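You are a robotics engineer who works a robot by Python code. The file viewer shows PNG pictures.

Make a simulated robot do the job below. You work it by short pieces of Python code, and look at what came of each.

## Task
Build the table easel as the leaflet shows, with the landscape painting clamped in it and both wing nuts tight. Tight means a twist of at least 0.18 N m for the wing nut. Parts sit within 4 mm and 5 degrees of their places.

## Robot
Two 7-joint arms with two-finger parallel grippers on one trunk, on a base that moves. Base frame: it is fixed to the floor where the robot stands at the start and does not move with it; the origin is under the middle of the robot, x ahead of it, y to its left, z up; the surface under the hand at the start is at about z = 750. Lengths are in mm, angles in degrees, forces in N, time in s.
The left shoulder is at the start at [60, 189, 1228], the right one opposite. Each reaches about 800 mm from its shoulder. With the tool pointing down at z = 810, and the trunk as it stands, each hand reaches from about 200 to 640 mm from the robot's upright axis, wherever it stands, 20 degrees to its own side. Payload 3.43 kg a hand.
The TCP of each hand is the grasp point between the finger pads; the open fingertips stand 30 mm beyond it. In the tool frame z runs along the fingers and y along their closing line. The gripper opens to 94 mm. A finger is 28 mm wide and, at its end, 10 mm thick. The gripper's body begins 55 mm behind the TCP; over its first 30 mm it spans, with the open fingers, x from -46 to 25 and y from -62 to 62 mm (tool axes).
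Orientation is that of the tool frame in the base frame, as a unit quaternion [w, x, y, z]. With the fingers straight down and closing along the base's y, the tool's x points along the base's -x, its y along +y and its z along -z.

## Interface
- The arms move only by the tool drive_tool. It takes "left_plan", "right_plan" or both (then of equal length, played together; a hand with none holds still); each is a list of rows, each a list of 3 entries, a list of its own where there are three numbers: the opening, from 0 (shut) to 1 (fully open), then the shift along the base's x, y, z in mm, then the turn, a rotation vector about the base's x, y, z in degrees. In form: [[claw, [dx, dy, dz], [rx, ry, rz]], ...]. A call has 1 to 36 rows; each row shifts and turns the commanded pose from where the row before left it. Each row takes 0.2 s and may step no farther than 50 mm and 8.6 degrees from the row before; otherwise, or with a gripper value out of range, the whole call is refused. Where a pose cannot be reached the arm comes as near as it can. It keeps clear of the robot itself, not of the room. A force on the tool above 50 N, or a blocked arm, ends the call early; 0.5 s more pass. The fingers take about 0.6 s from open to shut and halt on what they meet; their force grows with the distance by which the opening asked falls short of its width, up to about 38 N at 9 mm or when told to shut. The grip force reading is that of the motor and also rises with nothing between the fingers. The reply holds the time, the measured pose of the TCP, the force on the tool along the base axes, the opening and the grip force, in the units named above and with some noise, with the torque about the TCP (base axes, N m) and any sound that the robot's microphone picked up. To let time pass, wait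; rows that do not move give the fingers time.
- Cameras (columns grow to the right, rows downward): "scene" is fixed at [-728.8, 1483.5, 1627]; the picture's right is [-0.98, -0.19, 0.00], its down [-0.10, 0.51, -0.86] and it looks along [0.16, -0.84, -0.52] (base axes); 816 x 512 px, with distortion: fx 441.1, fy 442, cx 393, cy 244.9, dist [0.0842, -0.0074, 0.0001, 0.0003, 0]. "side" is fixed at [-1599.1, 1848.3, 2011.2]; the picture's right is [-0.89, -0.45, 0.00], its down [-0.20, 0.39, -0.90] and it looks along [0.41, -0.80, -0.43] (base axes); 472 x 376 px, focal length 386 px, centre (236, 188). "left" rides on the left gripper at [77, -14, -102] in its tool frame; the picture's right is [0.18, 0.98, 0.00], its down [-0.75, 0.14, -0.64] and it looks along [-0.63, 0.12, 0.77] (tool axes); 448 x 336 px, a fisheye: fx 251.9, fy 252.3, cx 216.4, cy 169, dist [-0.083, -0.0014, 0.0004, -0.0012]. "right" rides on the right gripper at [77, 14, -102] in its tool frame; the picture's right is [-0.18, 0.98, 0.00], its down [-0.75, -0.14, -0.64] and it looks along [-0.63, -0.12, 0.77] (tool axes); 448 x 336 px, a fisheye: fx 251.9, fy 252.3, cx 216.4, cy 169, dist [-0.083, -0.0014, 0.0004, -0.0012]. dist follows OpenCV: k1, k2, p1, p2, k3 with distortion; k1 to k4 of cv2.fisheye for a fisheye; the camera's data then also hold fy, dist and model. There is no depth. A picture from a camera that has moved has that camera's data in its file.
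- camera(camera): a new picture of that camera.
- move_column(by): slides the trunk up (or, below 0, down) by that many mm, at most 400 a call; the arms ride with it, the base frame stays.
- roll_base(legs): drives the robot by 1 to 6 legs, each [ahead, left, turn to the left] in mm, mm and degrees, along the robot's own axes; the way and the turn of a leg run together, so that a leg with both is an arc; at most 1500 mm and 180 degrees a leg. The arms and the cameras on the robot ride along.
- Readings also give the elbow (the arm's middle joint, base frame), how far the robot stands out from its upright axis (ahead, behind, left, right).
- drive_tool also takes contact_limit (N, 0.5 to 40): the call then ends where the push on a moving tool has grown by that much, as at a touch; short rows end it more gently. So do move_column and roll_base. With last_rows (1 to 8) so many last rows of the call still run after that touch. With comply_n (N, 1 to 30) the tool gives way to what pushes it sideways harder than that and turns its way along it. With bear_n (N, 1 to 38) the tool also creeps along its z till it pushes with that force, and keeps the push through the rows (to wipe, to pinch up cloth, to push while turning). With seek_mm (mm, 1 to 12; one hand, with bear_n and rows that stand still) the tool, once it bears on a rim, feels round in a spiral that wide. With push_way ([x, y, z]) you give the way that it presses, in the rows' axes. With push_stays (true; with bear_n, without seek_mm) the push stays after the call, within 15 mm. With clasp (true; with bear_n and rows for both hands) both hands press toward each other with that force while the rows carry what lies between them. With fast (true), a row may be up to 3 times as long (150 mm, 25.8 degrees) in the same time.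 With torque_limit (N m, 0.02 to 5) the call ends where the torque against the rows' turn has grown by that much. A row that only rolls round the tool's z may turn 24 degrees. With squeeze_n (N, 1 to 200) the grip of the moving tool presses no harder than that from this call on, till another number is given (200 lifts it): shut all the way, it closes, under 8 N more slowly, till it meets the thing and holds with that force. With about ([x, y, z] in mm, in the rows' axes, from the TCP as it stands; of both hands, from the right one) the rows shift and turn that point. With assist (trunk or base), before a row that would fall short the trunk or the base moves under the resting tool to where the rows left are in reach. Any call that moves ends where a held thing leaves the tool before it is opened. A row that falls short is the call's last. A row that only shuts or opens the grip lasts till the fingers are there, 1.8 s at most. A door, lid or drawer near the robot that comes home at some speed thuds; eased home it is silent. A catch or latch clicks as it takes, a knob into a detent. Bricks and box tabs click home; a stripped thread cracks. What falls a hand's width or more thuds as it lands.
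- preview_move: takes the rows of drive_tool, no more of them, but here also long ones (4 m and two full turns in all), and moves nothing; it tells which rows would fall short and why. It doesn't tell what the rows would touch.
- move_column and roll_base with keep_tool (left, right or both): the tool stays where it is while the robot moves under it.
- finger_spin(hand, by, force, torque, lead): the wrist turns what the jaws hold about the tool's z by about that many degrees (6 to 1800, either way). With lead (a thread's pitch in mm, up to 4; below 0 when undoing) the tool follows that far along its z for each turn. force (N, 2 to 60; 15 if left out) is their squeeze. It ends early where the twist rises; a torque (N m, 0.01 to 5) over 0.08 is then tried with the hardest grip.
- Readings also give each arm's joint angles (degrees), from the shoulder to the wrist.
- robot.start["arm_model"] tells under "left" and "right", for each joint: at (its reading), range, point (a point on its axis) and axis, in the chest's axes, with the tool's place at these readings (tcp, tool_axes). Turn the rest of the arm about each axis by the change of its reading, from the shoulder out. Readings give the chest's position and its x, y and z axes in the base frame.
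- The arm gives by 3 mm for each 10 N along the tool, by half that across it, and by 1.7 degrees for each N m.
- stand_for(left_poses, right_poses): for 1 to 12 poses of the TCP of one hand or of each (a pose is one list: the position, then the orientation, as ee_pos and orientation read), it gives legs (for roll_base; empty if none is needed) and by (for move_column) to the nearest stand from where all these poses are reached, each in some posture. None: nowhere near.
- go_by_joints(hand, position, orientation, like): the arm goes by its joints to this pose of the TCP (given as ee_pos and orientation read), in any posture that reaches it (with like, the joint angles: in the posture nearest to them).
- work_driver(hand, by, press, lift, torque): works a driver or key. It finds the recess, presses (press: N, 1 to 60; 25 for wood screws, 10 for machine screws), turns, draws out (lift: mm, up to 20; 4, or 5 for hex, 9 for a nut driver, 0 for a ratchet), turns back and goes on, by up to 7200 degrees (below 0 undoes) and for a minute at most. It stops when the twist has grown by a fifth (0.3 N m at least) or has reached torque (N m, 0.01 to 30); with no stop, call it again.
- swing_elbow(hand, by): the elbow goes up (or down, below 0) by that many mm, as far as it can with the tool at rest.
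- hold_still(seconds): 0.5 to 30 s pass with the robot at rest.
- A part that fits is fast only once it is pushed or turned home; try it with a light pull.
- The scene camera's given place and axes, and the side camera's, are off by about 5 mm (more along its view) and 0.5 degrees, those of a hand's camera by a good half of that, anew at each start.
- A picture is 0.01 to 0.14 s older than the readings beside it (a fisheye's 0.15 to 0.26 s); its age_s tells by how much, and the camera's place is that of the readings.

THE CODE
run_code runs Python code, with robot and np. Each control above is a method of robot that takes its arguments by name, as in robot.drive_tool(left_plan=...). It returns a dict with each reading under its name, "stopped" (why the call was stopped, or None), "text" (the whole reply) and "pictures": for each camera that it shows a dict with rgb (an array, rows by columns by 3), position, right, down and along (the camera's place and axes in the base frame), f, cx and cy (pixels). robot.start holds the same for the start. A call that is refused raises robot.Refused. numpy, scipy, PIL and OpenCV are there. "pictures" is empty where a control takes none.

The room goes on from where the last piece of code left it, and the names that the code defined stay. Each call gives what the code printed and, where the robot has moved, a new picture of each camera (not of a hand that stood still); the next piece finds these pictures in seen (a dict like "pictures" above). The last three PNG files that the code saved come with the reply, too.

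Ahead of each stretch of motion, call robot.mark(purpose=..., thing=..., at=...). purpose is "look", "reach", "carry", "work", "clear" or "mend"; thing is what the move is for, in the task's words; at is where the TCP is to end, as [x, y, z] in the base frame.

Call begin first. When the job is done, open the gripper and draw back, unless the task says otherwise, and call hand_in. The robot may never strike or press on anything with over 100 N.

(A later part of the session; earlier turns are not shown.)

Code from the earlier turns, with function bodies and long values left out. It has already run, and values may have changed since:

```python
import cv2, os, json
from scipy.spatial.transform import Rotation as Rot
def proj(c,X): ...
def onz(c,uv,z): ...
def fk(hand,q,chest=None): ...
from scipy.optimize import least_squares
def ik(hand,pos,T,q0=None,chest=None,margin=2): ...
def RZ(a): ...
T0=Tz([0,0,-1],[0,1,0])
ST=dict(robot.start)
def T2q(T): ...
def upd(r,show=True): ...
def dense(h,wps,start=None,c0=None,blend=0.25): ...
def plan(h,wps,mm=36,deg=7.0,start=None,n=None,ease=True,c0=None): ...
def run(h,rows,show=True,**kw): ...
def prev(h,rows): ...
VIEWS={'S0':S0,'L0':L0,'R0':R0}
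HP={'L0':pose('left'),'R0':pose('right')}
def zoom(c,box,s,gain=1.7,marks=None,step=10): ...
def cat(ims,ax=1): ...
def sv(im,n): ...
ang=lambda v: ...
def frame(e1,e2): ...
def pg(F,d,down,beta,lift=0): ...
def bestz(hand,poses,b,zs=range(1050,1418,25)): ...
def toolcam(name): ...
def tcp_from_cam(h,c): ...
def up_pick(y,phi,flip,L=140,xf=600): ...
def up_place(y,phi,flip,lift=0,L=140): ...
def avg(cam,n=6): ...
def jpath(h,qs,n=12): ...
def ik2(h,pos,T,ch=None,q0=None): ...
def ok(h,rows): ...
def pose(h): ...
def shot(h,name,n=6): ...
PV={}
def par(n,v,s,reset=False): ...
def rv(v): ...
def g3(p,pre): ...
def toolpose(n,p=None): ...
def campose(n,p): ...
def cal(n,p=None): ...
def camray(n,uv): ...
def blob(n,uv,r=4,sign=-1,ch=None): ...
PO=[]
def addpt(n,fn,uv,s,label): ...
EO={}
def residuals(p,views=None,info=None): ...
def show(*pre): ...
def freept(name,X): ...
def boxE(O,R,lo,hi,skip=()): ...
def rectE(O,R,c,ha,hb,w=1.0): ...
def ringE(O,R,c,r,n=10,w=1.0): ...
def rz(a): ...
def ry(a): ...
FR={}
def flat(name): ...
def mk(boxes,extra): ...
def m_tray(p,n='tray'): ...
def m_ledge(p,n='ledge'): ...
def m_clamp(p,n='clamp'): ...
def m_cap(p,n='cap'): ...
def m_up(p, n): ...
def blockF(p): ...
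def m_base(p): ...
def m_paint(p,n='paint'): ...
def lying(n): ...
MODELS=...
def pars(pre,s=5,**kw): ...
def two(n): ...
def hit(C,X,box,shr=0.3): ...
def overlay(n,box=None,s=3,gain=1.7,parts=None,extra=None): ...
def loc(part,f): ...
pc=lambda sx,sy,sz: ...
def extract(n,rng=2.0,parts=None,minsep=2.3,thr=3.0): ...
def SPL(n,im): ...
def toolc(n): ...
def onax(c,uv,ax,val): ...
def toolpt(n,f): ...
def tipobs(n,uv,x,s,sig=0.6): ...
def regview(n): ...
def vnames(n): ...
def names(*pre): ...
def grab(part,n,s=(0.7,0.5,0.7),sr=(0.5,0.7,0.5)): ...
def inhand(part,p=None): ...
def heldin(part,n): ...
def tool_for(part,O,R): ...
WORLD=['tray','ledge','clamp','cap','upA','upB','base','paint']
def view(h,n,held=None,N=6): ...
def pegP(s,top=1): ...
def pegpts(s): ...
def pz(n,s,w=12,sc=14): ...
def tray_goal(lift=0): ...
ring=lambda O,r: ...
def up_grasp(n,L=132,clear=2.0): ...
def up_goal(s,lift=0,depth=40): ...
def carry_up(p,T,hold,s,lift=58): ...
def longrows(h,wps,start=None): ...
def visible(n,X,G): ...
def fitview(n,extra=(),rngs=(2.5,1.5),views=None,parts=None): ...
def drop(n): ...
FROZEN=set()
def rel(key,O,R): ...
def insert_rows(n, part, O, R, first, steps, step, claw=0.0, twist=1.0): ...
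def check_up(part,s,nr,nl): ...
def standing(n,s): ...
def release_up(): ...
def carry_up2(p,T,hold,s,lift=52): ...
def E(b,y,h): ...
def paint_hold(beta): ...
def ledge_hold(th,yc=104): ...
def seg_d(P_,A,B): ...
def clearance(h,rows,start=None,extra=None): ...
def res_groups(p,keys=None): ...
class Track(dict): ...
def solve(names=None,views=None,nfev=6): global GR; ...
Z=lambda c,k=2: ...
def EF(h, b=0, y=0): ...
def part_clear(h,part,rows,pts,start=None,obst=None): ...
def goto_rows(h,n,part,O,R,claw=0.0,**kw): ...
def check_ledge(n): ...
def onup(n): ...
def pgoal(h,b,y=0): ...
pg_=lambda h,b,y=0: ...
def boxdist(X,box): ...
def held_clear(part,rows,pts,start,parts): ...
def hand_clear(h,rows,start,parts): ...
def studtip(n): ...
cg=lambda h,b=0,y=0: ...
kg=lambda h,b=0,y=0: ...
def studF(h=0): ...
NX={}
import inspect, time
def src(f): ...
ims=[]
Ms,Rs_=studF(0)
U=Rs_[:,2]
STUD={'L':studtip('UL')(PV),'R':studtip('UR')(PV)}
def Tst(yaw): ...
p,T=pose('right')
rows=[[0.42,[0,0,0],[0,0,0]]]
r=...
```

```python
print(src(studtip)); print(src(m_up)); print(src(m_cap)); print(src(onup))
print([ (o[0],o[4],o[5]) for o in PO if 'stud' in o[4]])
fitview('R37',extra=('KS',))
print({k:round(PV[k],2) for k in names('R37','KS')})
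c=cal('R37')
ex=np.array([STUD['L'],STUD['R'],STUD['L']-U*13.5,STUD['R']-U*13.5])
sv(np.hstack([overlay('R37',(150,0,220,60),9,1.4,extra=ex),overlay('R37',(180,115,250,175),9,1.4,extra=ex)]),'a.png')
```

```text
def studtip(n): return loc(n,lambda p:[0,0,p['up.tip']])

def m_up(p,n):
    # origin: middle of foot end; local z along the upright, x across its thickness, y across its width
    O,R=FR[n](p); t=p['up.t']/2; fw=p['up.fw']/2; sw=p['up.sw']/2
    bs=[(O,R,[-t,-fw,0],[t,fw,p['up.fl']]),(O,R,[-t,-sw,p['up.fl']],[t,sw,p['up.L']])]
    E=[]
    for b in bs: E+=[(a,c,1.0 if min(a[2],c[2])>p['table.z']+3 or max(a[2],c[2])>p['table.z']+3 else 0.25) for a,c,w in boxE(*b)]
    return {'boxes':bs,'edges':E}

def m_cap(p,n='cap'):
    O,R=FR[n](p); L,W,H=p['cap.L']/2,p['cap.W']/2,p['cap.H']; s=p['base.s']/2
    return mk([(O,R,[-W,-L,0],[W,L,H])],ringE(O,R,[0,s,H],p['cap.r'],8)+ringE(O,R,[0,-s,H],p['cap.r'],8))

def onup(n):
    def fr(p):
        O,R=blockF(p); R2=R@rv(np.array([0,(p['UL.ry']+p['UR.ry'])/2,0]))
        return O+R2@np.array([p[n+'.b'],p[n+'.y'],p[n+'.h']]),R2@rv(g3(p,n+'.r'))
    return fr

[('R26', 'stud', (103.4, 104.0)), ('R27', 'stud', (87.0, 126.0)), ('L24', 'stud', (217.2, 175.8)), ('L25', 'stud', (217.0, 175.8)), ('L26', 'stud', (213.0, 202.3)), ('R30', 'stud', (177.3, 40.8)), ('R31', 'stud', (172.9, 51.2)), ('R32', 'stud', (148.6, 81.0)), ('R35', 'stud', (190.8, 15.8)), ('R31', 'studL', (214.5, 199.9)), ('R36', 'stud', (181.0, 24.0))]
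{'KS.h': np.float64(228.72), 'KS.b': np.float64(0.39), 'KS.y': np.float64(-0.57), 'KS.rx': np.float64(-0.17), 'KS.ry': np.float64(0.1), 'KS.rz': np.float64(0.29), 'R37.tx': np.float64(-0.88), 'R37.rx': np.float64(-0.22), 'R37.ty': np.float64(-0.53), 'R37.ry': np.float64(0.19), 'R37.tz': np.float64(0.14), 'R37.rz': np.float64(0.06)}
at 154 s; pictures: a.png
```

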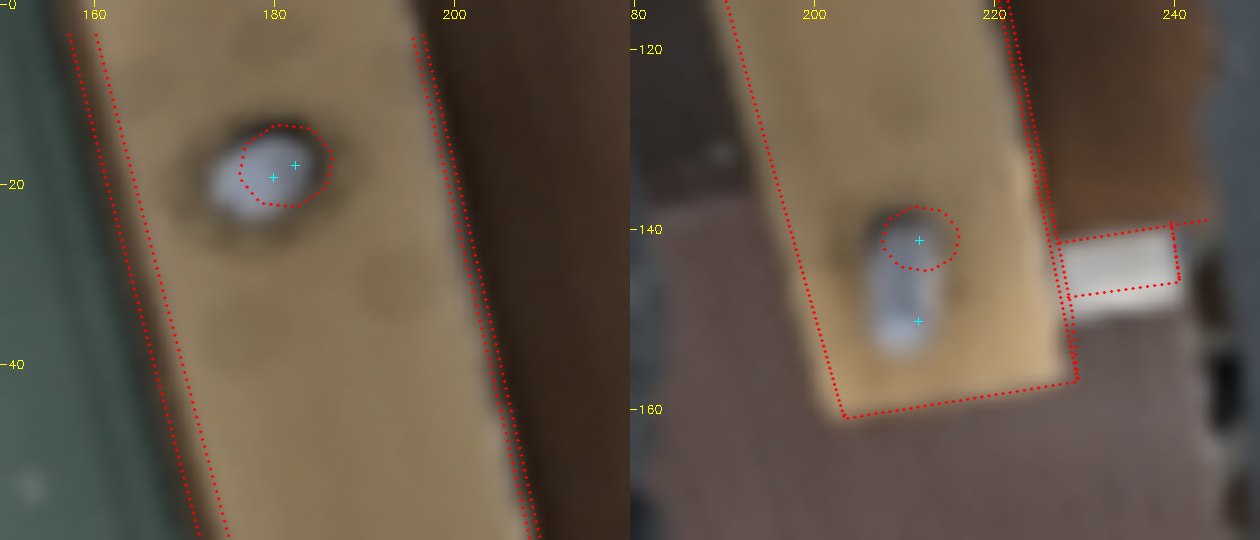

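```python
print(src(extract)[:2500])
print({k:round(PV[k],2) for k in names('UL','UR')}, 'FROZEN',len(FROZEN))
save=dict(PV)
pars('KS',s=3.0,b=2.0)
fitview('R37',extra=('KS',),rngs=(4,2.5,1.5),parts=['base','trayS','KS'])
print({k:round(PV[k],2) for k in names('R37','KS')})
sv(np.hstack([overlay('R37',(150,0,220,60),9,1.4,extra=ex),overlay('R37',(180,115,250,175),9,1.4,extra=ex)]),'a.png')
sv(overlay('R37',(140,0,300,170),6,1.6,extra=ex),'b.png')
print(HP['R37'][0],ST['right_ee_pos'])
```

```text
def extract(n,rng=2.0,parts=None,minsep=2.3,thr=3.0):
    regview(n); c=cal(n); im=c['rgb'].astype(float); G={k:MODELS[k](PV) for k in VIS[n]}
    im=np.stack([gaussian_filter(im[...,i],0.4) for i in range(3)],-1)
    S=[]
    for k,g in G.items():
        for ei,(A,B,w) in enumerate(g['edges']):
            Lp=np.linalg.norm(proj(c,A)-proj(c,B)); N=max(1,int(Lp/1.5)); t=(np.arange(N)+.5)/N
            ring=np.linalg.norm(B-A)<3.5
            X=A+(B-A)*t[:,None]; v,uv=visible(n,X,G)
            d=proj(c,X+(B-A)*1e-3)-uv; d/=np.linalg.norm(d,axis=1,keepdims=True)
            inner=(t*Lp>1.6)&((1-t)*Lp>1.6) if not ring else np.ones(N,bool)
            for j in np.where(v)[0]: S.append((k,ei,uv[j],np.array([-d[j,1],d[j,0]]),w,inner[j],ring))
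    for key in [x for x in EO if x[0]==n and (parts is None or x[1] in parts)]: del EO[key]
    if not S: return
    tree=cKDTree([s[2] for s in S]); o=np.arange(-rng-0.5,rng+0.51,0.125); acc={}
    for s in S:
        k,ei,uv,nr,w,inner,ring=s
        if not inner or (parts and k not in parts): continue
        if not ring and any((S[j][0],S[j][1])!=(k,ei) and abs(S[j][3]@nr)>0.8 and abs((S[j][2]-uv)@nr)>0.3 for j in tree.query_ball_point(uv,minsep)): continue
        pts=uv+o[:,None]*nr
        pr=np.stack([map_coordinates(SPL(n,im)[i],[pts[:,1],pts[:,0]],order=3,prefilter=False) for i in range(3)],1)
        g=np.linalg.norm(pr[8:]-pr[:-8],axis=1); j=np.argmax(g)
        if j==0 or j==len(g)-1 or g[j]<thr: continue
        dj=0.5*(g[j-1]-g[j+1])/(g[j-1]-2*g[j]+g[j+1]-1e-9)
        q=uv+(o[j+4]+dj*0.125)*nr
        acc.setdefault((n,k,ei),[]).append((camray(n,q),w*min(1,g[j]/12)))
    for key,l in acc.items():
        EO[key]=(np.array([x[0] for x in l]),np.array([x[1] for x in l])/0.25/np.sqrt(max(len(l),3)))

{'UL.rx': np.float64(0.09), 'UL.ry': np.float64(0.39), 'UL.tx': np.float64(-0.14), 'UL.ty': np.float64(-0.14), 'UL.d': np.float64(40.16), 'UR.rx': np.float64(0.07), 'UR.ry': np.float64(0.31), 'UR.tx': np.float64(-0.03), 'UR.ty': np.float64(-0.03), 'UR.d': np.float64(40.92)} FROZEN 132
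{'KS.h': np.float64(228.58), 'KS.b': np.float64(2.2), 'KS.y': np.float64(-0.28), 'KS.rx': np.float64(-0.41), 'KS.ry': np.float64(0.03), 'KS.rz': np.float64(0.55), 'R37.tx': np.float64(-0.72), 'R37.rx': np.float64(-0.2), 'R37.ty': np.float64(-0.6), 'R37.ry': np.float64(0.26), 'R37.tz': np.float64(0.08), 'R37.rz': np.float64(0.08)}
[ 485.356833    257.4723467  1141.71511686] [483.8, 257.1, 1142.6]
at 154 s; pictures: a.png, b.png
```

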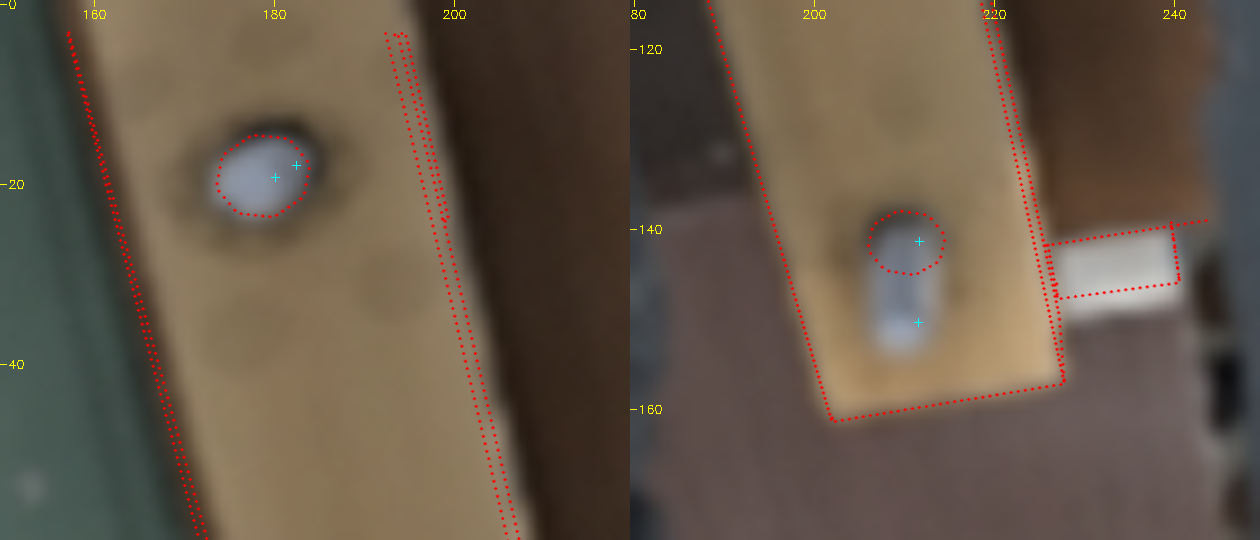

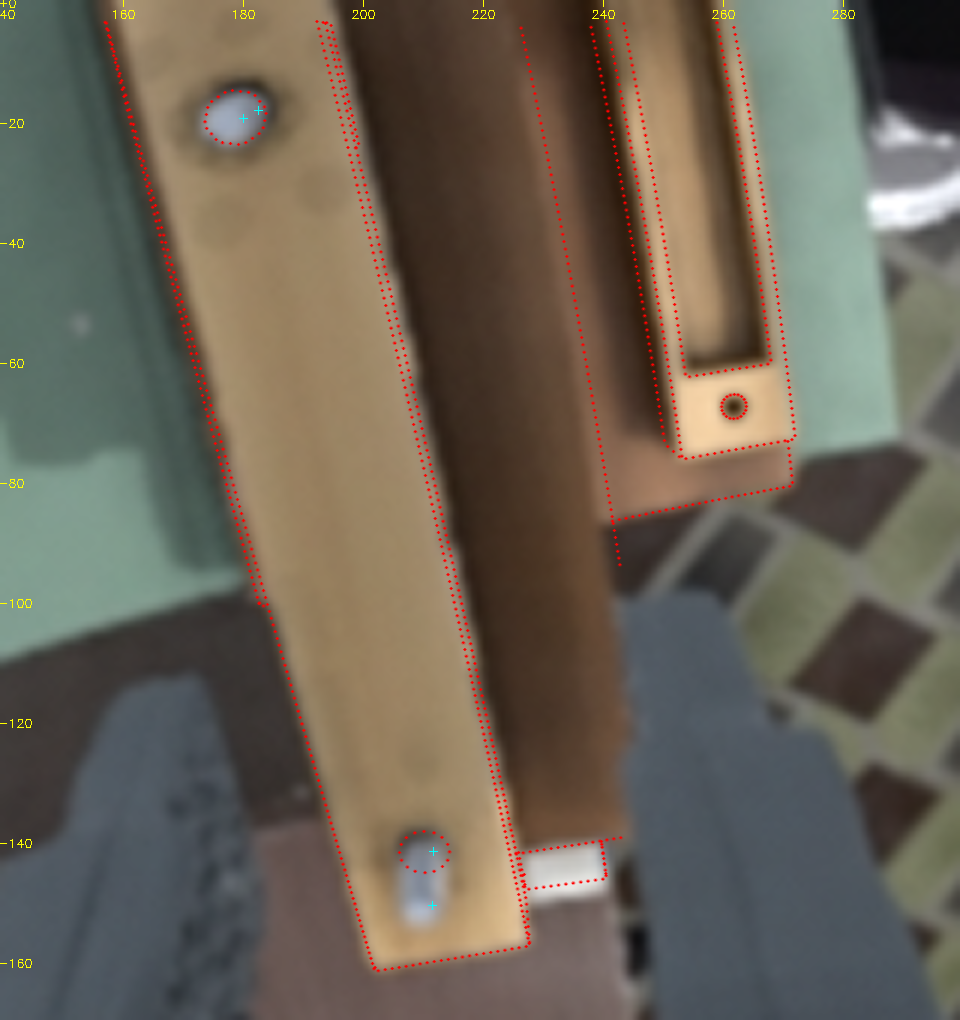

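```python
for i in range(3): print(np.round(pose('right')[0],2))
view('right','R38'); print(np.round(HP['R38'][0],2))
fitview('R38',extra=('KS',),rngs=(4,2.5,1.5),parts=['base','trayS','KS'])
print({k:round(PV[k],2) for k in names('R38','KS')})
sv(np.hstack([overlay('R38',(150,0,220,60),9,1.4,extra=ex),overlay('R38',(180,115,250,175),9,1.4,extra=ex)]),'a.png')
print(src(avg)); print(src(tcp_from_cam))
```

```text
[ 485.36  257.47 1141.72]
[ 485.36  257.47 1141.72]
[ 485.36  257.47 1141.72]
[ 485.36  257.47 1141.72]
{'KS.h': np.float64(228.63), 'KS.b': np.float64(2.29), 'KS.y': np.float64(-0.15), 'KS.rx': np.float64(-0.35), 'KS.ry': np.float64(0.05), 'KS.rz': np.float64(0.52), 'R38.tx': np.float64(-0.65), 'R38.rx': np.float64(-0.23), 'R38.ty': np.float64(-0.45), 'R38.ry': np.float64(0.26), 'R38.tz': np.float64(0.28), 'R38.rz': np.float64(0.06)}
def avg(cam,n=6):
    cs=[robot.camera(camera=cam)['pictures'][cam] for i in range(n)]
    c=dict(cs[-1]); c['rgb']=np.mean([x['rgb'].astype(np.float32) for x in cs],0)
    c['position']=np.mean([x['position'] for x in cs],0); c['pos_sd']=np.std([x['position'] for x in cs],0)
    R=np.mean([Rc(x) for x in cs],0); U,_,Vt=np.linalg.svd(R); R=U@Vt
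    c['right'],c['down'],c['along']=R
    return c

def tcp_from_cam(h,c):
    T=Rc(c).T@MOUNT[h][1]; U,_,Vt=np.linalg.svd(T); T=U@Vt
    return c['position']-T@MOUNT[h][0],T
at 154 s; pictures: a.png
```

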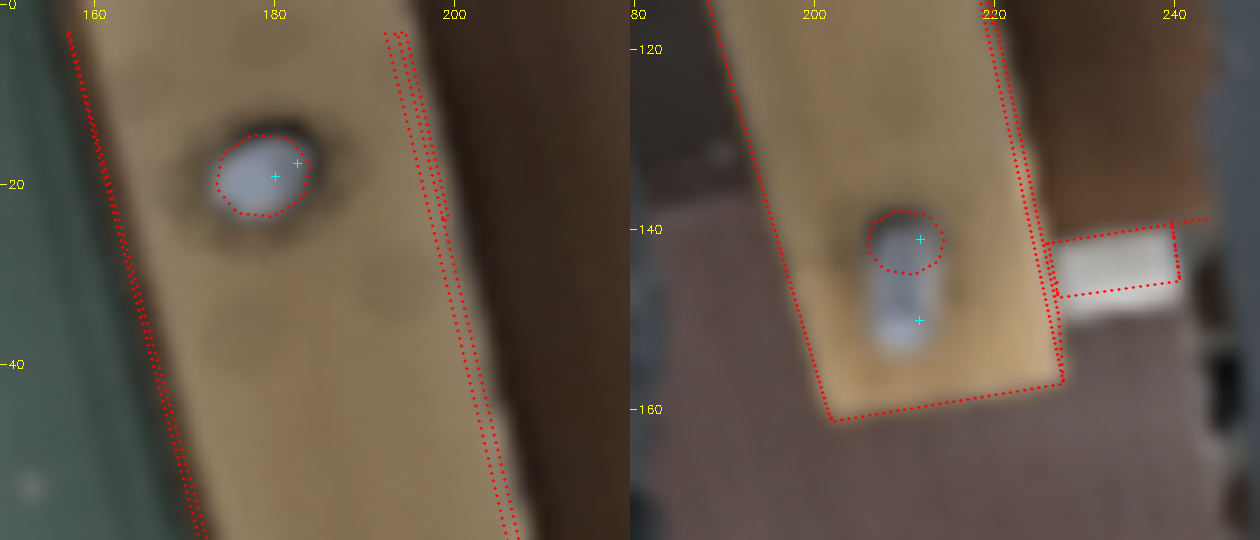

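```python
upd(robot.hold_still(seconds=1.5),['right'])
view('right','R39'); print(np.round(HP['R39'][0],2))
fitview('R39',extra=('KS',),rngs=(4,2.5,1.5),parts=['base','trayS','KS'])
print({k:round(PV[k],2) for k in names('R39','KS')})
sv(np.hstack([overlay('R39',(150,0,220,60),9,1.4,extra=ex),overlay('R39',(180,115,250,175),9,1.4,extra=ex)]),'a.png')
```

```text
t 155.2 stopped: None
  right [483.3, 256.9, 1143.1] [-0.061, -0.701, 0.708, 0.061] F [0.8, -1.4, -1.2] M [0.01, 0.02, -0.04] open 39.8 g 0.1 q [-36.5, 48.7, -11.3, 109.4, 9.1, 41.4, -60.1]
  chest [121.5, 195.2, 1341.1] robot [122.9, 192.1, -0.1]
[ 482.55  257.2  1141.68]
{'KS.h': np.float64(228.42), 'KS.b': np.float64(0.69), 'KS.y': np.float64(-0.24), 'KS.rx': np.float64(-0.62), 'KS.ry': np.float64(0.04), 'KS.rz': np.float64(0.42), 'R39.tx': np.float64(-0.14), 'R39.rx': np.float64(-0.07), 'R39.ty': np.float64(-0.04), 'R39.ry': np.float64(0.09), 'R39.tz': np.float64(0.44), 'R39.rz': np.float64(0.01)}
at 155 s; pictures: scene, side, a.png
```

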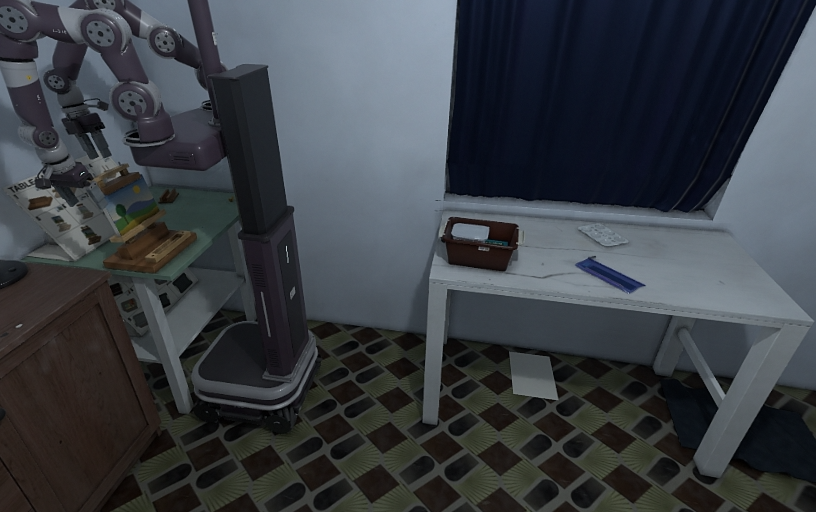

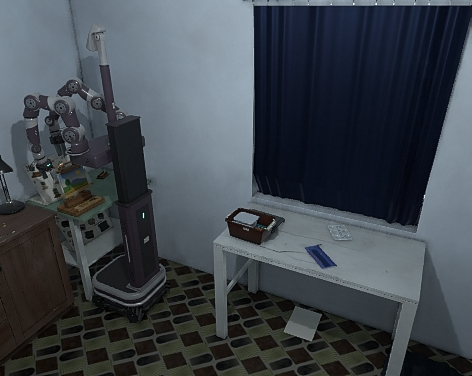

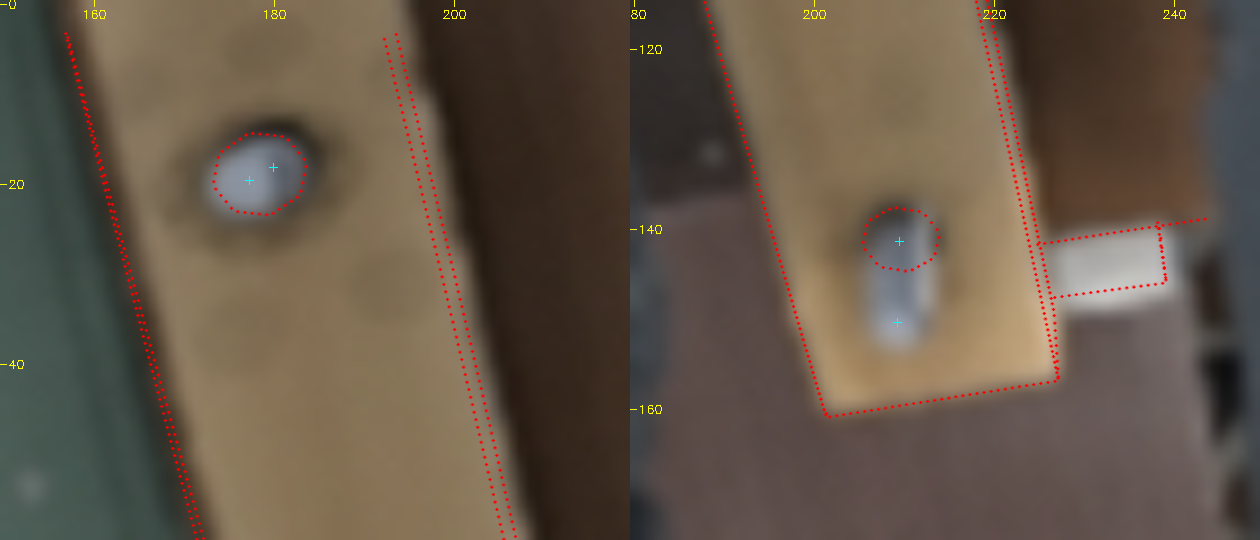

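```python
for n in ('R37','R38'):
    for key in [x for x in EO if x[0]==n]: del EO[key]
def armcheck(h,rows,start=None,q=None,show=True):
    p,T=start or pose(h); q=np.array(ST[h+'_joint angles'] if q is None else q); ch=np.array(ST['chest position']); out=[]
    for r in rows:
        p=p+r[1]; T=rv(np.array(r[2]))@T; q,e1,e2=ik(h,p,T,q,ch); _,_,J_=fk(h,q,ch)
        out.append((np.round(p),np.round(q),round(J_[:,1].min()),np.round(J_[3])))
    if show:
        for o in out: print(*o)
    return out
TN1=RZ(-92)@T0
p,T=pose('right')
wps=[([470,120,1135],RZ(55)@rv(np.array([0,0,0]))@T0),([410,-110,980],RZ(-45)@T0),([NX['N1'][0],NX['N1'][1],822],TN1,0.34)]
rows=plan('right',wps,mm=40,deg=7.8)
o=armcheck('right',rows); print(hand_clear('right',rows,(p,T),WORLD)); ok('right',rows)
c=cal('R21'); sv(zoom(c,(200,0,448,180),4),'a.png')
print([k for k in PV if 'hold' in k.lower()])
for uv in [(305,72),(345,86),(352,82),(364,88)]: print(uv,np.round(onz(c,uv,760)),np.round(onz(c,uv,790)))
```

```text
[ 481.  239. 1142.] [-35.  47. -10. 113.   9.  38. -58.] 6 [ 374.  142. 1559.]
[ 479.  208. 1141.] [-32.  43.  -9. 119.   8.  32. -53.] 6 [ 372.  125. 1570.]
[ 476.  177. 1139.] [-28.  40.  -8. 125.   6.  27. -48.] 6 [ 371.  109. 1579.]
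[ 474.  149. 1137.] [-25.  38.  -7. 129.   4.  22. -42.] 6 [ 369.   94. 1585.]
[ 470.  123. 1135.] [-22.  36.  -5. 133.   1.  17. -35.] 6 [ 369.   82. 1590.]
[ 467.  101. 1132.] [-18.  35.  -5. 135.   0.  14. -30.] 6 [ 372.   70. 1591.]
[ 464.   80. 1127.] [-15.  35.  -4. 137.   0.  12. -26.] 6 [ 376.   58. 1590.]
[ 460.   61. 1120.] [-11.  35.  -3. 138.   0.  10. -22.] 6 [ 382.   46. 1586.]
[ 456.   43. 1112.] [ -8.  36.  -2. 139.   0.   7. -18.] 6 [ 390.   34. 1581.]
[ 452.   26. 1102.] [ -4.  37.  -0. 139.   0.   4. -14.] 6 [ 399.   22. 1574.]
[ 448.    9. 1090.] [ -1.  39.   1. 139.   0.   1. -10.] 6 [ 408.    9. 1565.]
[ 443.   -7. 1078.] [  3.  41.   2. 139.   0.  -2.  -6.] -7 [ 417.   -6. 1554.]
[ 438.  -23. 1064.] [  6.  43.   3. 138.   0.  -5.  -2.] -24 [ 426.  -21. 1541.]
[ 433.  -38. 1049.] [ 10.  46.   4. 137.   0.  -7.   2.] -43 [ 434.  -39. 1527.]
[ 428.  -54. 1034.] [ 14.  49.   5. 136.   0. -10.   6.] -62 [ 441.  -57. 1511.]
[ 423.  -71. 1018.] [ 18.  52.   6. 134.   0. -12.  10.] -82 [ 445.  -77. 1495.]
[ 417.  -87. 1001.] [ 22.  55.   7. 132.   0. -14.  14.] -104 [ 446.  -99. 1477.]
[ 412. -105.  985.] [ 26.  58.   8. 129.   0. -15.  17.] -126 [ 445. -121. 1460.]
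[ 405. -123.  967.] [ 30.  61.   8. 126.   0. -16.  20.] -148 [ 440. -143. 1441.]
[ 399. -142.  945.] [ 34.  65.   8. 123.   0. -16.  24.] -171 [ 434. -166. 1420.]
[ 391. -161.  921.] [ 38.  70.   8. 118.   0. -16.  27.] -193 [ 424. -187. 1395.]
[ 383. -180.  894.] [ 43.  75.   8. 113.   0. -16.  31.] -214 [ 412. -207. 1368.]
[ 374. -199.  865.] [ 47.  81.   7. 107.   0. -14.  34.] -233 [ 398. -224. 1341.]
[ 366. -219.  835.] [ 51.  86.   6. 101.   0. -12.  38.] -249 [ 381. -238. 1312.]
[ 362. -228.  822.] [ 52.  89.   5.  97.   0. -11.  40.] -256 [ 373. -242. 1299.]
[48, 36, 37, 41, 48, 55, 67, 80, 93, 100, 110, 122, 135, 149, 159, 168, 180, 197, 197, 202, 211, 225, 242, 258, 265]
preview 25 rows: every row is in reach
[]
(305, 72) [ 398. -194.  760.] [ 411. -201.  790.]
(345, 86) [ 330. -190.  760.] [ 350. -198.  790.]
(352, 82) [ 320. -200.  760.] [ 341. -206.  790.]
(364, 88) [ 295. -197.  760.] [ 318. -204.  790.]
at 155 s; pictures: scene, side, a.png
```

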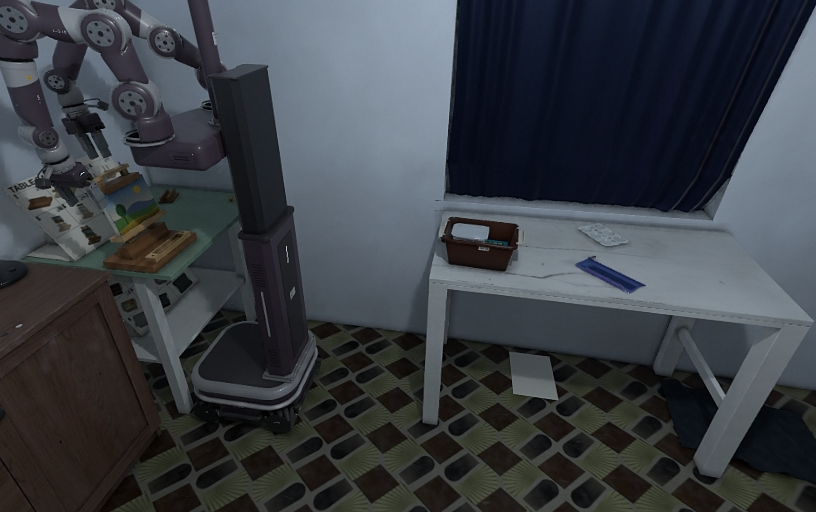

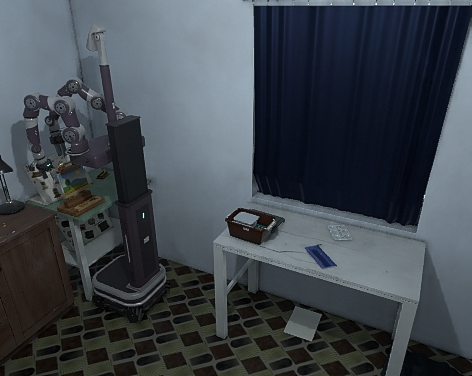

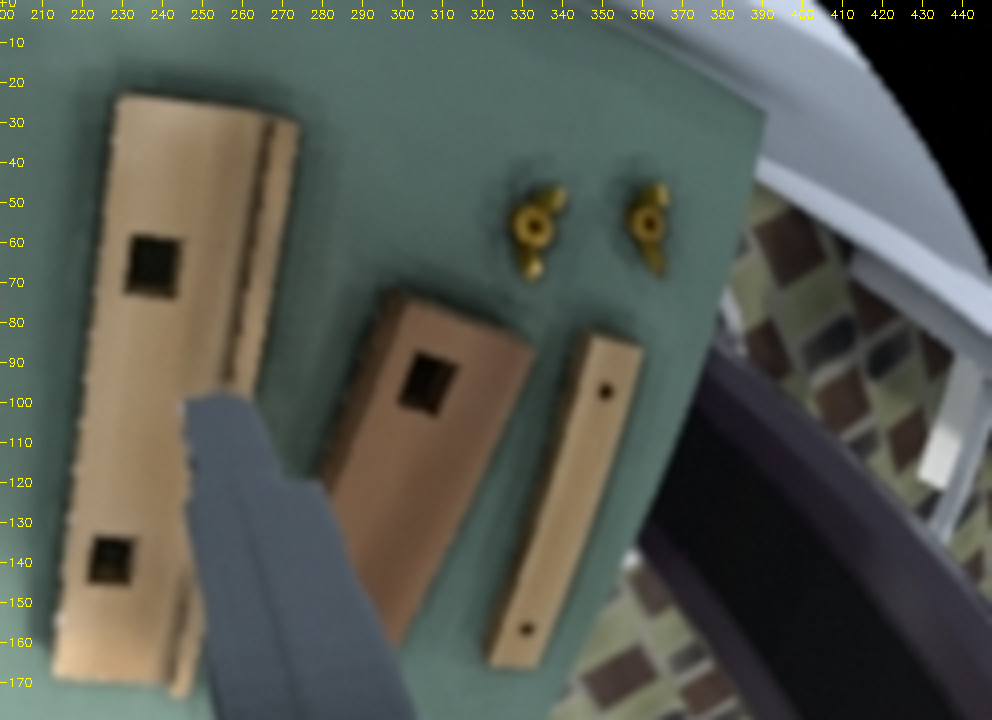

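```python
ch=np.array(ST['chest position'])
def ikj3(pos,T,j3,q0):
    def f(x):
        q=np.r_[x[:2],j3,x[2:]]; p,R,_=fk('right',q,ch); return np.r_[p-pos,np.degrees(Rot.from_matrix(R@T.T).as_rotvec())*3]
    r=least_squares(f,np.r_[q0[:2],q0[3:]]); return np.r_[r.x[:2],j3,r.x[2:]],np.abs(r.fun).max()
for nm,yw in (('N1',-92),('N2',-68)):
    for z in (783,822):
        for j3 in (5,25,45,60):
            q,e=ikj3(np.array([*NX[nm][:2],z]),RZ(yw)@T0,j3,np.array([55,70,40,70,0,0,20.])); J_=fk('right',q,ch)[2]
            print(nm,z,j3,np.round(q),round(e,1),'y of joints',np.round(J_[2:,1]))
# joint-space path from a point clear of the easel
qa,_,_=ik('right',np.array([462,70,1128.]),RZ(45)@T0,np.array([-15,35,-4,137,0,12,-26.]),ch)
qb,_=ikj3(np.array([*NX['N1'][:2],822]),TN1,42,np.array([55,70,40,70,0,0,20.]))
for q0_ in (np.array(ST['right_joint angles']),qa):
  print('from',np.round(q0_))
  for s in np.linspace(0,1,11):
    q=q0_+(qb-q0_)*s; p,T,J_=fk('right',q,ch); print(np.round(p),np.round(T[:,2],2),round(J_[:,1].min()),hand_clear('right',[[0.4,np.zeros(3),np.zeros(3)]],(p,T),WORLD))
```

```text
N1 783 5 [ 52.  96.   5.  89.   0. -10.  39.] 0.0 y of joints [-118. -236. -252. -228. -228.]
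N1 783 25 [  52.   87.   25.   75. -180.    7.  219.] 0.0 y of joints [-119. -225. -245. -228. -228.]
N1 783 45 [52. 78. 45. 59.  2. -2. 38.] 0.0 y of joints [-116. -207. -232. -228. -228.]
N1 783 60 [52. 73. 60. 44. -1.  4. 41.] 0.0 y of joints [-114. -187. -219. -228. -228.]
N1 822 5 [ 52.  89.   5.  97.   0. -11.  40.] 0.0 y of joints [-119. -242. -256. -228. -228.]
N1 822 25 [52. 79. 25. 84.  0. -8. 39.] 0.0 y of joints [-117. -232. -249. -228. -228.]
N1 822 45 [52. 70. 45. 69.  1. -4. 39.] 0.0 y of joints [-111. -214. -237. -228. -228.]
N1 822 60 [52. 63. 60. 55. -2.  1. 42.] 0.0 y of joints [-106. -196. -224. -228. -228.]
N2 783 5 [ 62.  96.   5.  91.   0. -12.   6.] 0.0 y of joints [-133. -264. -278. -245. -245.]
N2 783 25 [62. 87. 25. 77.  0. -9.  6.] 0.0 y of joints [-133. -252. -270. -245. -245.]
N2 783 45 [62. 78. 45. 61.  1. -4.  5.] 0.0 y of joints [-130. -232. -257. -245. -245.]
N2 783 60 [  62.   72.   60.   47.  177.   -1. -171.] 0.0 y of joints [-127. -210. -242. -245. -245.]
N2 822 5 [ 62.  89.   5.  99.   0. -13.   6.] 0.0 y of joints [-134. -271. -283. -245. -245.]
N2 822 25 [ 62.  79.  25.  87.   0. -11.   6.] 0.0 y of joints [-131. -259. -275. -245. -245.]
N2 822 45 [62. 70. 45. 71.  1. -6.  6.] 0.0 y of joints [-125. -239. -262. -245. -245.]
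N2 822 60 [62. 63. 60. 58.  3. -1.  3.] 0.0 y of joints [-118. -219. -248. -245. -245.]
from [-36.  49. -11. 109.   9.  41. -60.]
[ 483.  257. 1142.] [-0.17  0.   -0.99] 6 [47]
[ 525.  206. 1109.] [-0.15  0.02 -0.99] 6 [15]
[ 555.  148. 1074.] [-0.13  0.03 -0.99] 6 [29]
[ 571.   85. 1040.] [-0.1   0.04 -0.99] 6 [78]
[ 574.   21. 1005.] [-0.08  0.04 -1.  ] 6 [119]
[563. -41. 971.] [-0.07  0.04 -1.  ] -48 [160]
[540. -98. 938.] [-0.05  0.03 -1.  ] -105 [188]
[ 505. -147.  906.] [-0.03  0.03 -1.  ] -153 [208]
[ 462. -186.  876.] [-0.02  0.02 -1.  ] -190 [231]
[ 413. -213.  848.] [-0.01  0.01 -1.  ] -217 [252]
[ 362. -228.  822.] [-0.  0. -1.] -239 [265]
from [-13.  35.  -4. 138.   0.  12. -32.]
[ 462.   70. 1128.] [ 0. -0. -1.] 6 [78]
[ 484.   40. 1103.] [ 0.  0. -1.] 6 [93]
[ 500.    5. 1075.] [ 0.  0. -1.] 5 [117]
[ 508.  -32. 1045.] [ 0.  0. -1.] -32 [149]
[ 508.  -71. 1014.] [ 0.  0. -1.] -71 [172]
[ 500. -108.  981.] [ 0.  0. -1.] -108 [200]
[ 484. -143.  948.] [ 0.  0. -1.] -143 [208]
[ 461. -174.  916.] [ 0.  0. -1.] -174 [221]
[ 432. -199.  883.] [ 0.  0. -1.] -202 [239]
[ 398. -217.  852.] [ 0.  0. -1.] -224 [256]
[ 362. -228.  822.] [-0.  0. -1.] -239 [265]
at 155 s; pictures: none, as the robot has not moved
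```

```python
TN2=RZ(-68)@T0; pN2=np.array([*NX['N2'][:2],822.])
qb,_=ikj3(pN2,TN2,58,np.array([60,65,58,58,0,0,5.])); print(np.round(qb))
rows=plan('right',[([466,90,1138],RZ(62)@T0,0.34)],mm=42,deg=8)
p,T=pose('right'); print(hand_clear('right',rows,(p,T),WORLD))
qa=armcheck('right',rows,show=False)[-1][1]
for s in np.linspace(0,1,9):
    q=qa+(qb-qa)*s; p_,T_,J_=fk('right',q,ch); print(np.round(p_),round(J_[:,1].min()),hand_clear('right',[[0.4,np.zeros(3),np.zeros(3)]],(p_,T_),WORLD))
if ok('right',rows):
    robot.mark(purpose='reach',thing='wing nut',at=[float(pN2[0]),float(pN2[1]),783.])
    r=run('right',rows)
    if not r['stopped']:
        r=upd(robot.go_by_joints(hand='right',position=pN2.tolist(),orientation=[float(x) for x in T2q(TN2)],like=[float(x) for x in qb]),['right'])
        print(ST['stands out'],ST['right_elbow'])
        upd(robot.hold_still(seconds=0.6),False)
        c=view('right','R40'); print(np.round(HP['R40'][0],1))
        uv=proj(cal('R40'),NX['N2']).astype(int)
        sv(zoom(cal('R40'),(uv[0]-50,uv[1]-45,uv[0]+50,uv[1]+45),10,1.7,marks=proj(cal('R40'),np.array([NX['N2'],NX['N1']]))),'a.png')
```

```text
[62. 64. 58. 60.  2. -2.  4.]
[47, 35, 36, 48, 64, 73]
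[ 468.   89. 1138.] 6 [73]
[ 499.   42. 1105.] 6 [97]
[ 516.  -14. 1067.] -14 [136]
[ 517.  -72. 1026.] -72 [184]
[ 501. -129.  983.] -129 [222]
[ 469. -178.  940.] -178 [266]
[ 424. -216.  898.] -216 [290]
[ 371. -239.  858.] -239 [299]
[ 315. -245.  822.] -250 [298]
preview 6 rows: every row is in reach
t 157.0 stopped: None
  right [468.4, 90.2, 1139.5] [-0.002, -0.514, 0.858, 0.002] F [0.2, 0.7, 0.7] M [-0.01, -0.01, 0.04] open 32.4 g 0.0 q [-16.1, 32.5, -2.8, 134.8, 0.7, 15.7, -46.5]
  chest [120.9, 195.4, 1342.9] robot [122.9, 192.1, -0.1]
  > right joints allow a turn about the tool's z of: [220.0, -120.0]
t 159.6 stopped: stopped (right hand): the arm was blocked; the commanded pose is now the measured one
  right [322.5, -246.9, 827.9] [-0.004, 0.539, 0.842, 0.006] F [0.4, -0.2, -0.4] M [-0.03, 0.01, 0.01] open 32.4 g 0.0 q [60.4, 76.0, 19.3, 95.5, -2.2, -10.3, 6.9]
  chest [119.7, 193.6, 1316.5] robot [122.9, 192.1, -0.2]
  > the right forearm leant on something, up to 13 N
  > stops so far: 1
  > stopped (right hand): the arm was blocked; the commanded pose is now the measured one
[339.0, 257.0, 375.0, 532.0] [331.5, -264.5, 1306.4]
[ 323.8 -246.1  827.5]
Traceback (most recent call last):
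  File "code92", line 17, in <module>
    sv(zoom(cal('R40'),(uv[0]-50,uv[1]-45,uv[0]+50,uv[1]+45),10,1.7,marks=proj(cal('R40'),np.array([NX['N2'],NX['N1']]))),'a.png')
                                 ~~^^^
IndexError: index 1 is out of bounds for axis 0 with size 1
at 160 s; pictures: scene, right, side
```

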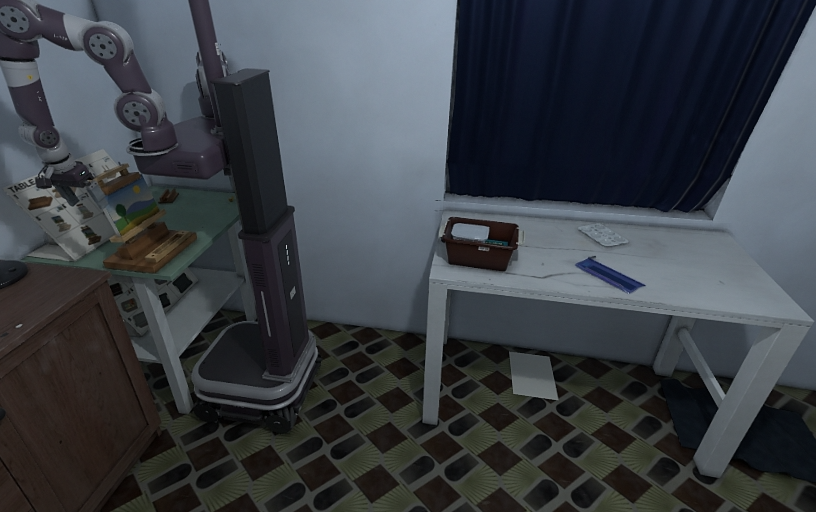

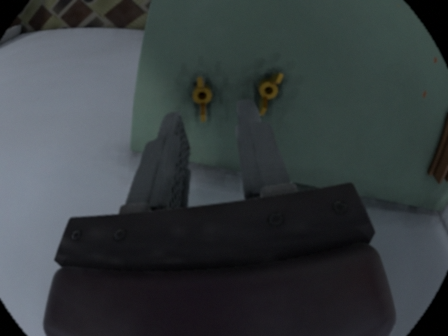

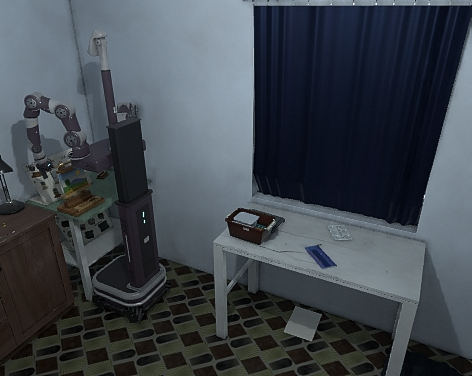

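```python
ch=np.array(ST['chest position']); p,T=pose('right'); print(p,ST['right_joint angles'],ST['right_elbow'],ST['stands out'],ST['robot x, y, heading'])
for j3 in (19,30,45,58,70,80):
    q,e=ikj3(p,T,j3,np.array([60,70,40,70,0,0,6.])); J_=fk('right',q,ch)[2]; print(j3,np.round(q),round(e,1),np.round(J_[3]),np.round(J_[4]))
    q,e=ikj3(np.array([*NX['N2'][:2],783]),TN2,j3,np.array([60,70,40,70,0,0,6.])); J_=fk('right',q,ch)[2]; print('    at grasp',np.round(q),round(e,1),np.round(J_[3]),np.round(J_[4]))
print(robot.swing_elbow.__doc__)
```

```text
[ 323.81102433 -246.09431595  827.4655269 ] [60.4, 76.0, 19.3, 95.6, -2.0, -10.3, 6.8] [331.5, -264.5, 1306.4] [339.0, 257.0, 375.0, 532.0] [122.9, 192.0, -0.2]
19 [ 60.  76.  19.  95.  -2. -10.   7.] 0.0 [ 332. -264. 1305.] [ 341. -279. 1213.]
    at grasp [ 61.  85.  19.  88.   0. -11.   6.] 0.0 [ 324. -262. 1260.] [ 332. -277. 1168.]
30 [60. 71. 30. 88. -2. -8.  7.] 0.0 [ 327. -255. 1305.] [ 338. -273. 1214.]
    at grasp [61. 79. 30. 80.  0. -9.  6.] 0.0 [ 320. -253. 1260.] [ 329. -271. 1170.]
45 [60. 63. 45. 77. -4. -5.  9.] 0.0 [ 318. -240. 1305.] [ 332. -263. 1216.]
    at grasp [61. 73. 45. 68.  1. -6.  6.] 0.0 [ 311. -238. 1261.] [ 324. -261. 1171.]
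58 [ 60.  57.  58.  66. -38.  -1.  43.] 0.0 [ 309. -223. 1303.] [ 325. -252. 1216.]
    at grasp [61. 67. 58. 56.  3. -1.  4.] 0.0 [ 301. -220. 1259.] [ 317. -249. 1172.]
70 [60. 52. 70. 54.  5.  4.  1.] 0.0 [ 298. -205. 1300.] [ 318. -239. 1216.]
    at grasp [61. 63. 70. 44. -1.  3.  8.] 0.0 [ 291. -201. 1256.] [ 310. -235. 1172.]
80 [60. 49. 80. 44.  2.  8.  3.] 0.0 [ 288. -188. 1296.] [ 311. -227. 1215.]
    at grasp [  61.   60.   80.   32. -540.   -8.  547.] 0.0 [ 280. -182. 1251.] [ 303. -222. 1170.]
None
at 160 s; pictures: none, as the robot has not moved
```

```python
print(ST['trunk travel left (down, up)'],ST['chest position'])
q=np.array(ST['right_joint angles'])
for dz in range(0,101,10):
    c_=ch+[0,0,dz]; q,e1,e2=ik('right',p,T,q,c_); J_=fk('right',q,c_)[2]
    if dz%20==0: print(dz,np.round(q),np.round(J_[3]),np.round(J_[4]))
for z in (815,800,783):
    q,e1,e2=ik('right',np.array([*NX['N2'][:2],z]),TN2,q,c_); J_=fk('right',q,c_)[2]; print(z,np.round(q),np.round(J_[3]),np.round(J_[4]))
for s in 'LR':
    for hh in (45,14):
        q,e1,e2=ik2('right',STUD[s]+U*hh,Tst(180),c_,[-36,60,-5,109,9,41,-150]); print(' ',s,hh,np.round(q),round(e1,1),round(e2,1))
c=cal('R40'); uv=proj(c,np.array([NX['N2']]))[0].astype(int)
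sv(zoom(c,(uv[0]-30,uv[1]-35,uv[0]+95,uv[1]+40),10,1.9,marks=proj(c,np.array([NX['N2'],NX['N1']]))),'a.png')
```

```text
[-888.0, 102.0] [119.7, 193.5, 1316.6]
0 [ 60.  76.  19.  95.  -2. -10.   7.] [ 332. -263. 1305.] [ 341. -279. 1213.]
20 [ 60.  80.  19.  92.  -2. -10.   7.] [ 331. -262. 1305.] [ 340. -278. 1213.]
40 [ 60.  84.  18.  88.  -2. -10.   7.] [ 330. -260. 1305.] [ 340. -277. 1214.]
60 [60. 88. 17. 84. -2. -9.  7.] [ 329. -257. 1305.] [ 339. -275. 1214.]
80 [60. 93. 16. 79. -2. -8.  7.] [ 326. -253. 1305.] [ 337. -272. 1214.]
100 [60. 97. 15. 75. -3. -7.  8.] [ 323. -248. 1305.] [ 335. -269. 1215.]
815 [ 61. 100.  15.  73.   0.  -8.   6.] [ 316. -247. 1293.] [ 327. -267. 1202.]
800 [ 61. 103.  14.  69.   1.  -6.   6.] [ 313. -241. 1278.] [ 325. -263. 1188.]
783 [ 61. 108.  12.  65.   1.  -5.   6.] [ 309. -234. 1260.] [ 322. -258. 1171.]
  L 45 [ -40.   66.   -9.   95.   11.   37. -148.] 0.0 0.0
  L 14 [ -41.   69.   -8.   93.   12.   34. -149.] 0.0 0.0
  R 45 [ -28.   58.   -5.  110.   11.   26. -162.] 0.0 0.0
  R 14 [ -29.   62.   -3.  108.   13.   22. -163.] 0.0 0.0
at 160 s; pictures: a.png
```

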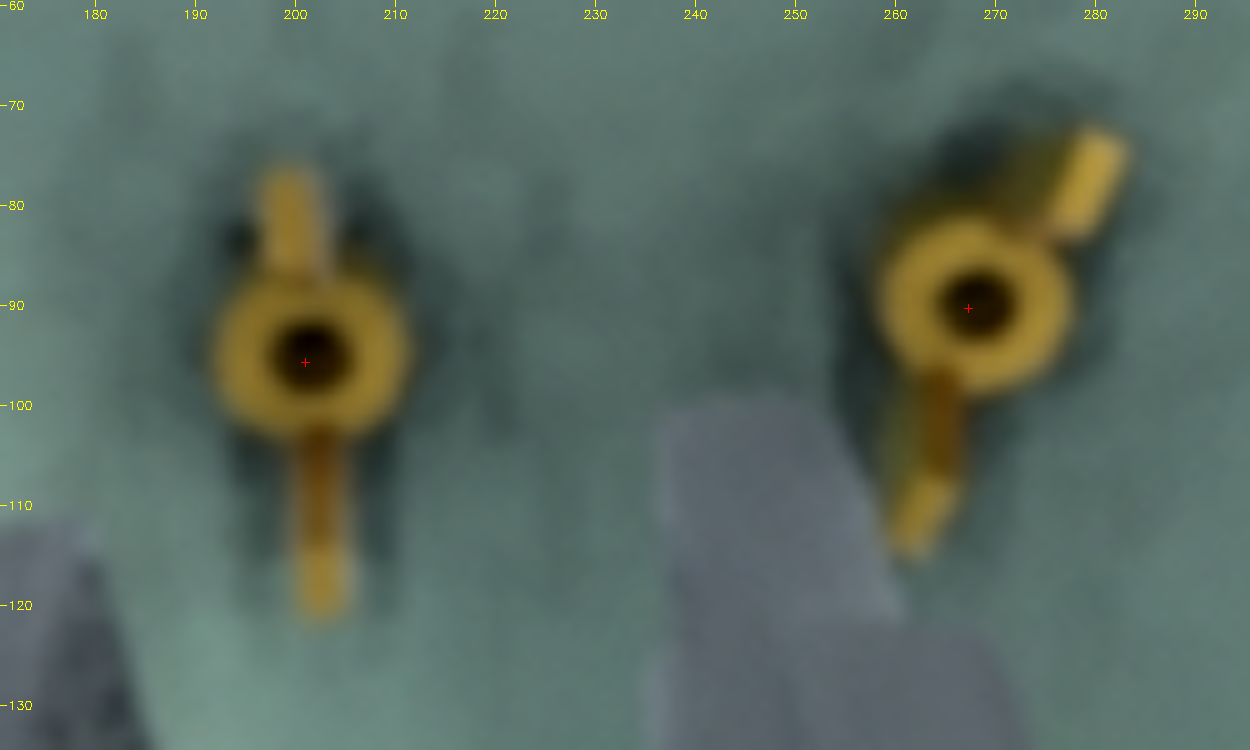

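```python
shot('scene','S7'); c=VIEWS['S7']
sv(zoom(c,(100,220,340,460),4,2.6,step=20),'a.png')
for nm,uv,z in [('leg foot',(187,413),0),('leg foot2',(180,412),0),('cab corner',(160,432),0),('leg top',(148,287),725),('cab top corner',(107,271),800),('base FL',(195,385),200),('base BL',(295,405),200),('far leg',(250,322),0)]:
    print(nm,np.round(onz(c,uv,z)))
q=np.array(ST['right_joint angles'])
for dy in range(0,81,10):
    c_=ch+[0,dy,0]; q,e1,e2=ik('right',p,T,q,c_); J_=fk('right',q,c_)[2]
    if dy%20==0:
        q2,_,_=ik('right',np.array([*NX['N2'][:2],783]),TN2,q,c_); J2=fk('right',q2,c_)[2]
        print(dy,np.round(q),np.round(J_[3]),np.round(J_[4]),'grasp',np.round(J2[3]),np.round(J2[4]))
for cz in (1316,1340):
  c_=np.array([ch[0],ch[1]+70,cz])
  for s in 'LR':
    for hh in (45,14):
        q,e1,e2=ik2('right',STUD[s]+U*hh,Tst(180),c_,[-36,50,-5,109,9,41,-150]); print(' ',cz,s,hh,np.round(q),round(e1,1),round(e2,1))
```

```text
leg foot [389. 375.   0.]
leg foot2 [422. 375.  -0.]
cab corner [443. 475.   0.]
leg top [310. 436. 725.]
cab top corner [404. 469. 800.]
base FL [299. 385. 200.]
base BL [-134.  409.  200.]
far leg [ 400. -215.    0.]
0 [ 60.  76.  19.  95.  -2. -10.   7.] [ 332. -263. 1305.] [ 341. -279. 1213.] grasp [ 324. -262. 1260.] [ 333. -277. 1168.]
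20 [62. 77. 18. 93. -3. -7.  6.] [ 324. -249. 1305.] [ 335. -270. 1215.] grasp [ 316. -248. 1261.] [ 327. -268. 1170.]
40 [64. 78. 15. 90. -5. -3.  6.] [ 317. -235. 1305.] [ 329. -260. 1216.] grasp [ 309. -233. 1260.] [ 321. -258. 1171.]
60 [ 65.  85.   2.  94. -15.  -1.  15.] [ 312. -224. 1304.] [ 326. -253. 1216.] grasp [ 305. -223. 1260.] [ 318. -251. 1172.]
80 [66. 81. 12. 84.  4.  4. -5.] [ 304. -203. 1301.] [ 319. -239. 1216.] grasp [ 296. -200. 1256.] [ 311. -236. 1172.]
  1316 L 45 [ -33.   46.   -7.  109.    8.   41. -153.] 0.0 0.0
  1316 L 14 [ -33.   49.   -5.  109.    9.   37. -154.] 0.0 0.0
  1316 R 45 [ -18.   39.   -4.  120.    6.   35. -166.] 0.0 0.0
  1316 R 14 [ -19.   42.   -2.  120.    7.   29. -167.] 0.0 0.0
  1340 L 45 [ -33.   48.   -6.  108.    9.   38. -154.] 0.0 0.0
  1340 L 14 [ -33.   52.   -4.  108.   10.   34. -155.] 0.0 0.0
  1340 R 45 [ -18.   42.   -3.  119.    6.   31. -167.] 0.0 0.0
  1340 R 14 [ -19.   46.   -1.  119.    8.   26. -168.] 0.0 0.0
at 160 s; pictures: a.png
```

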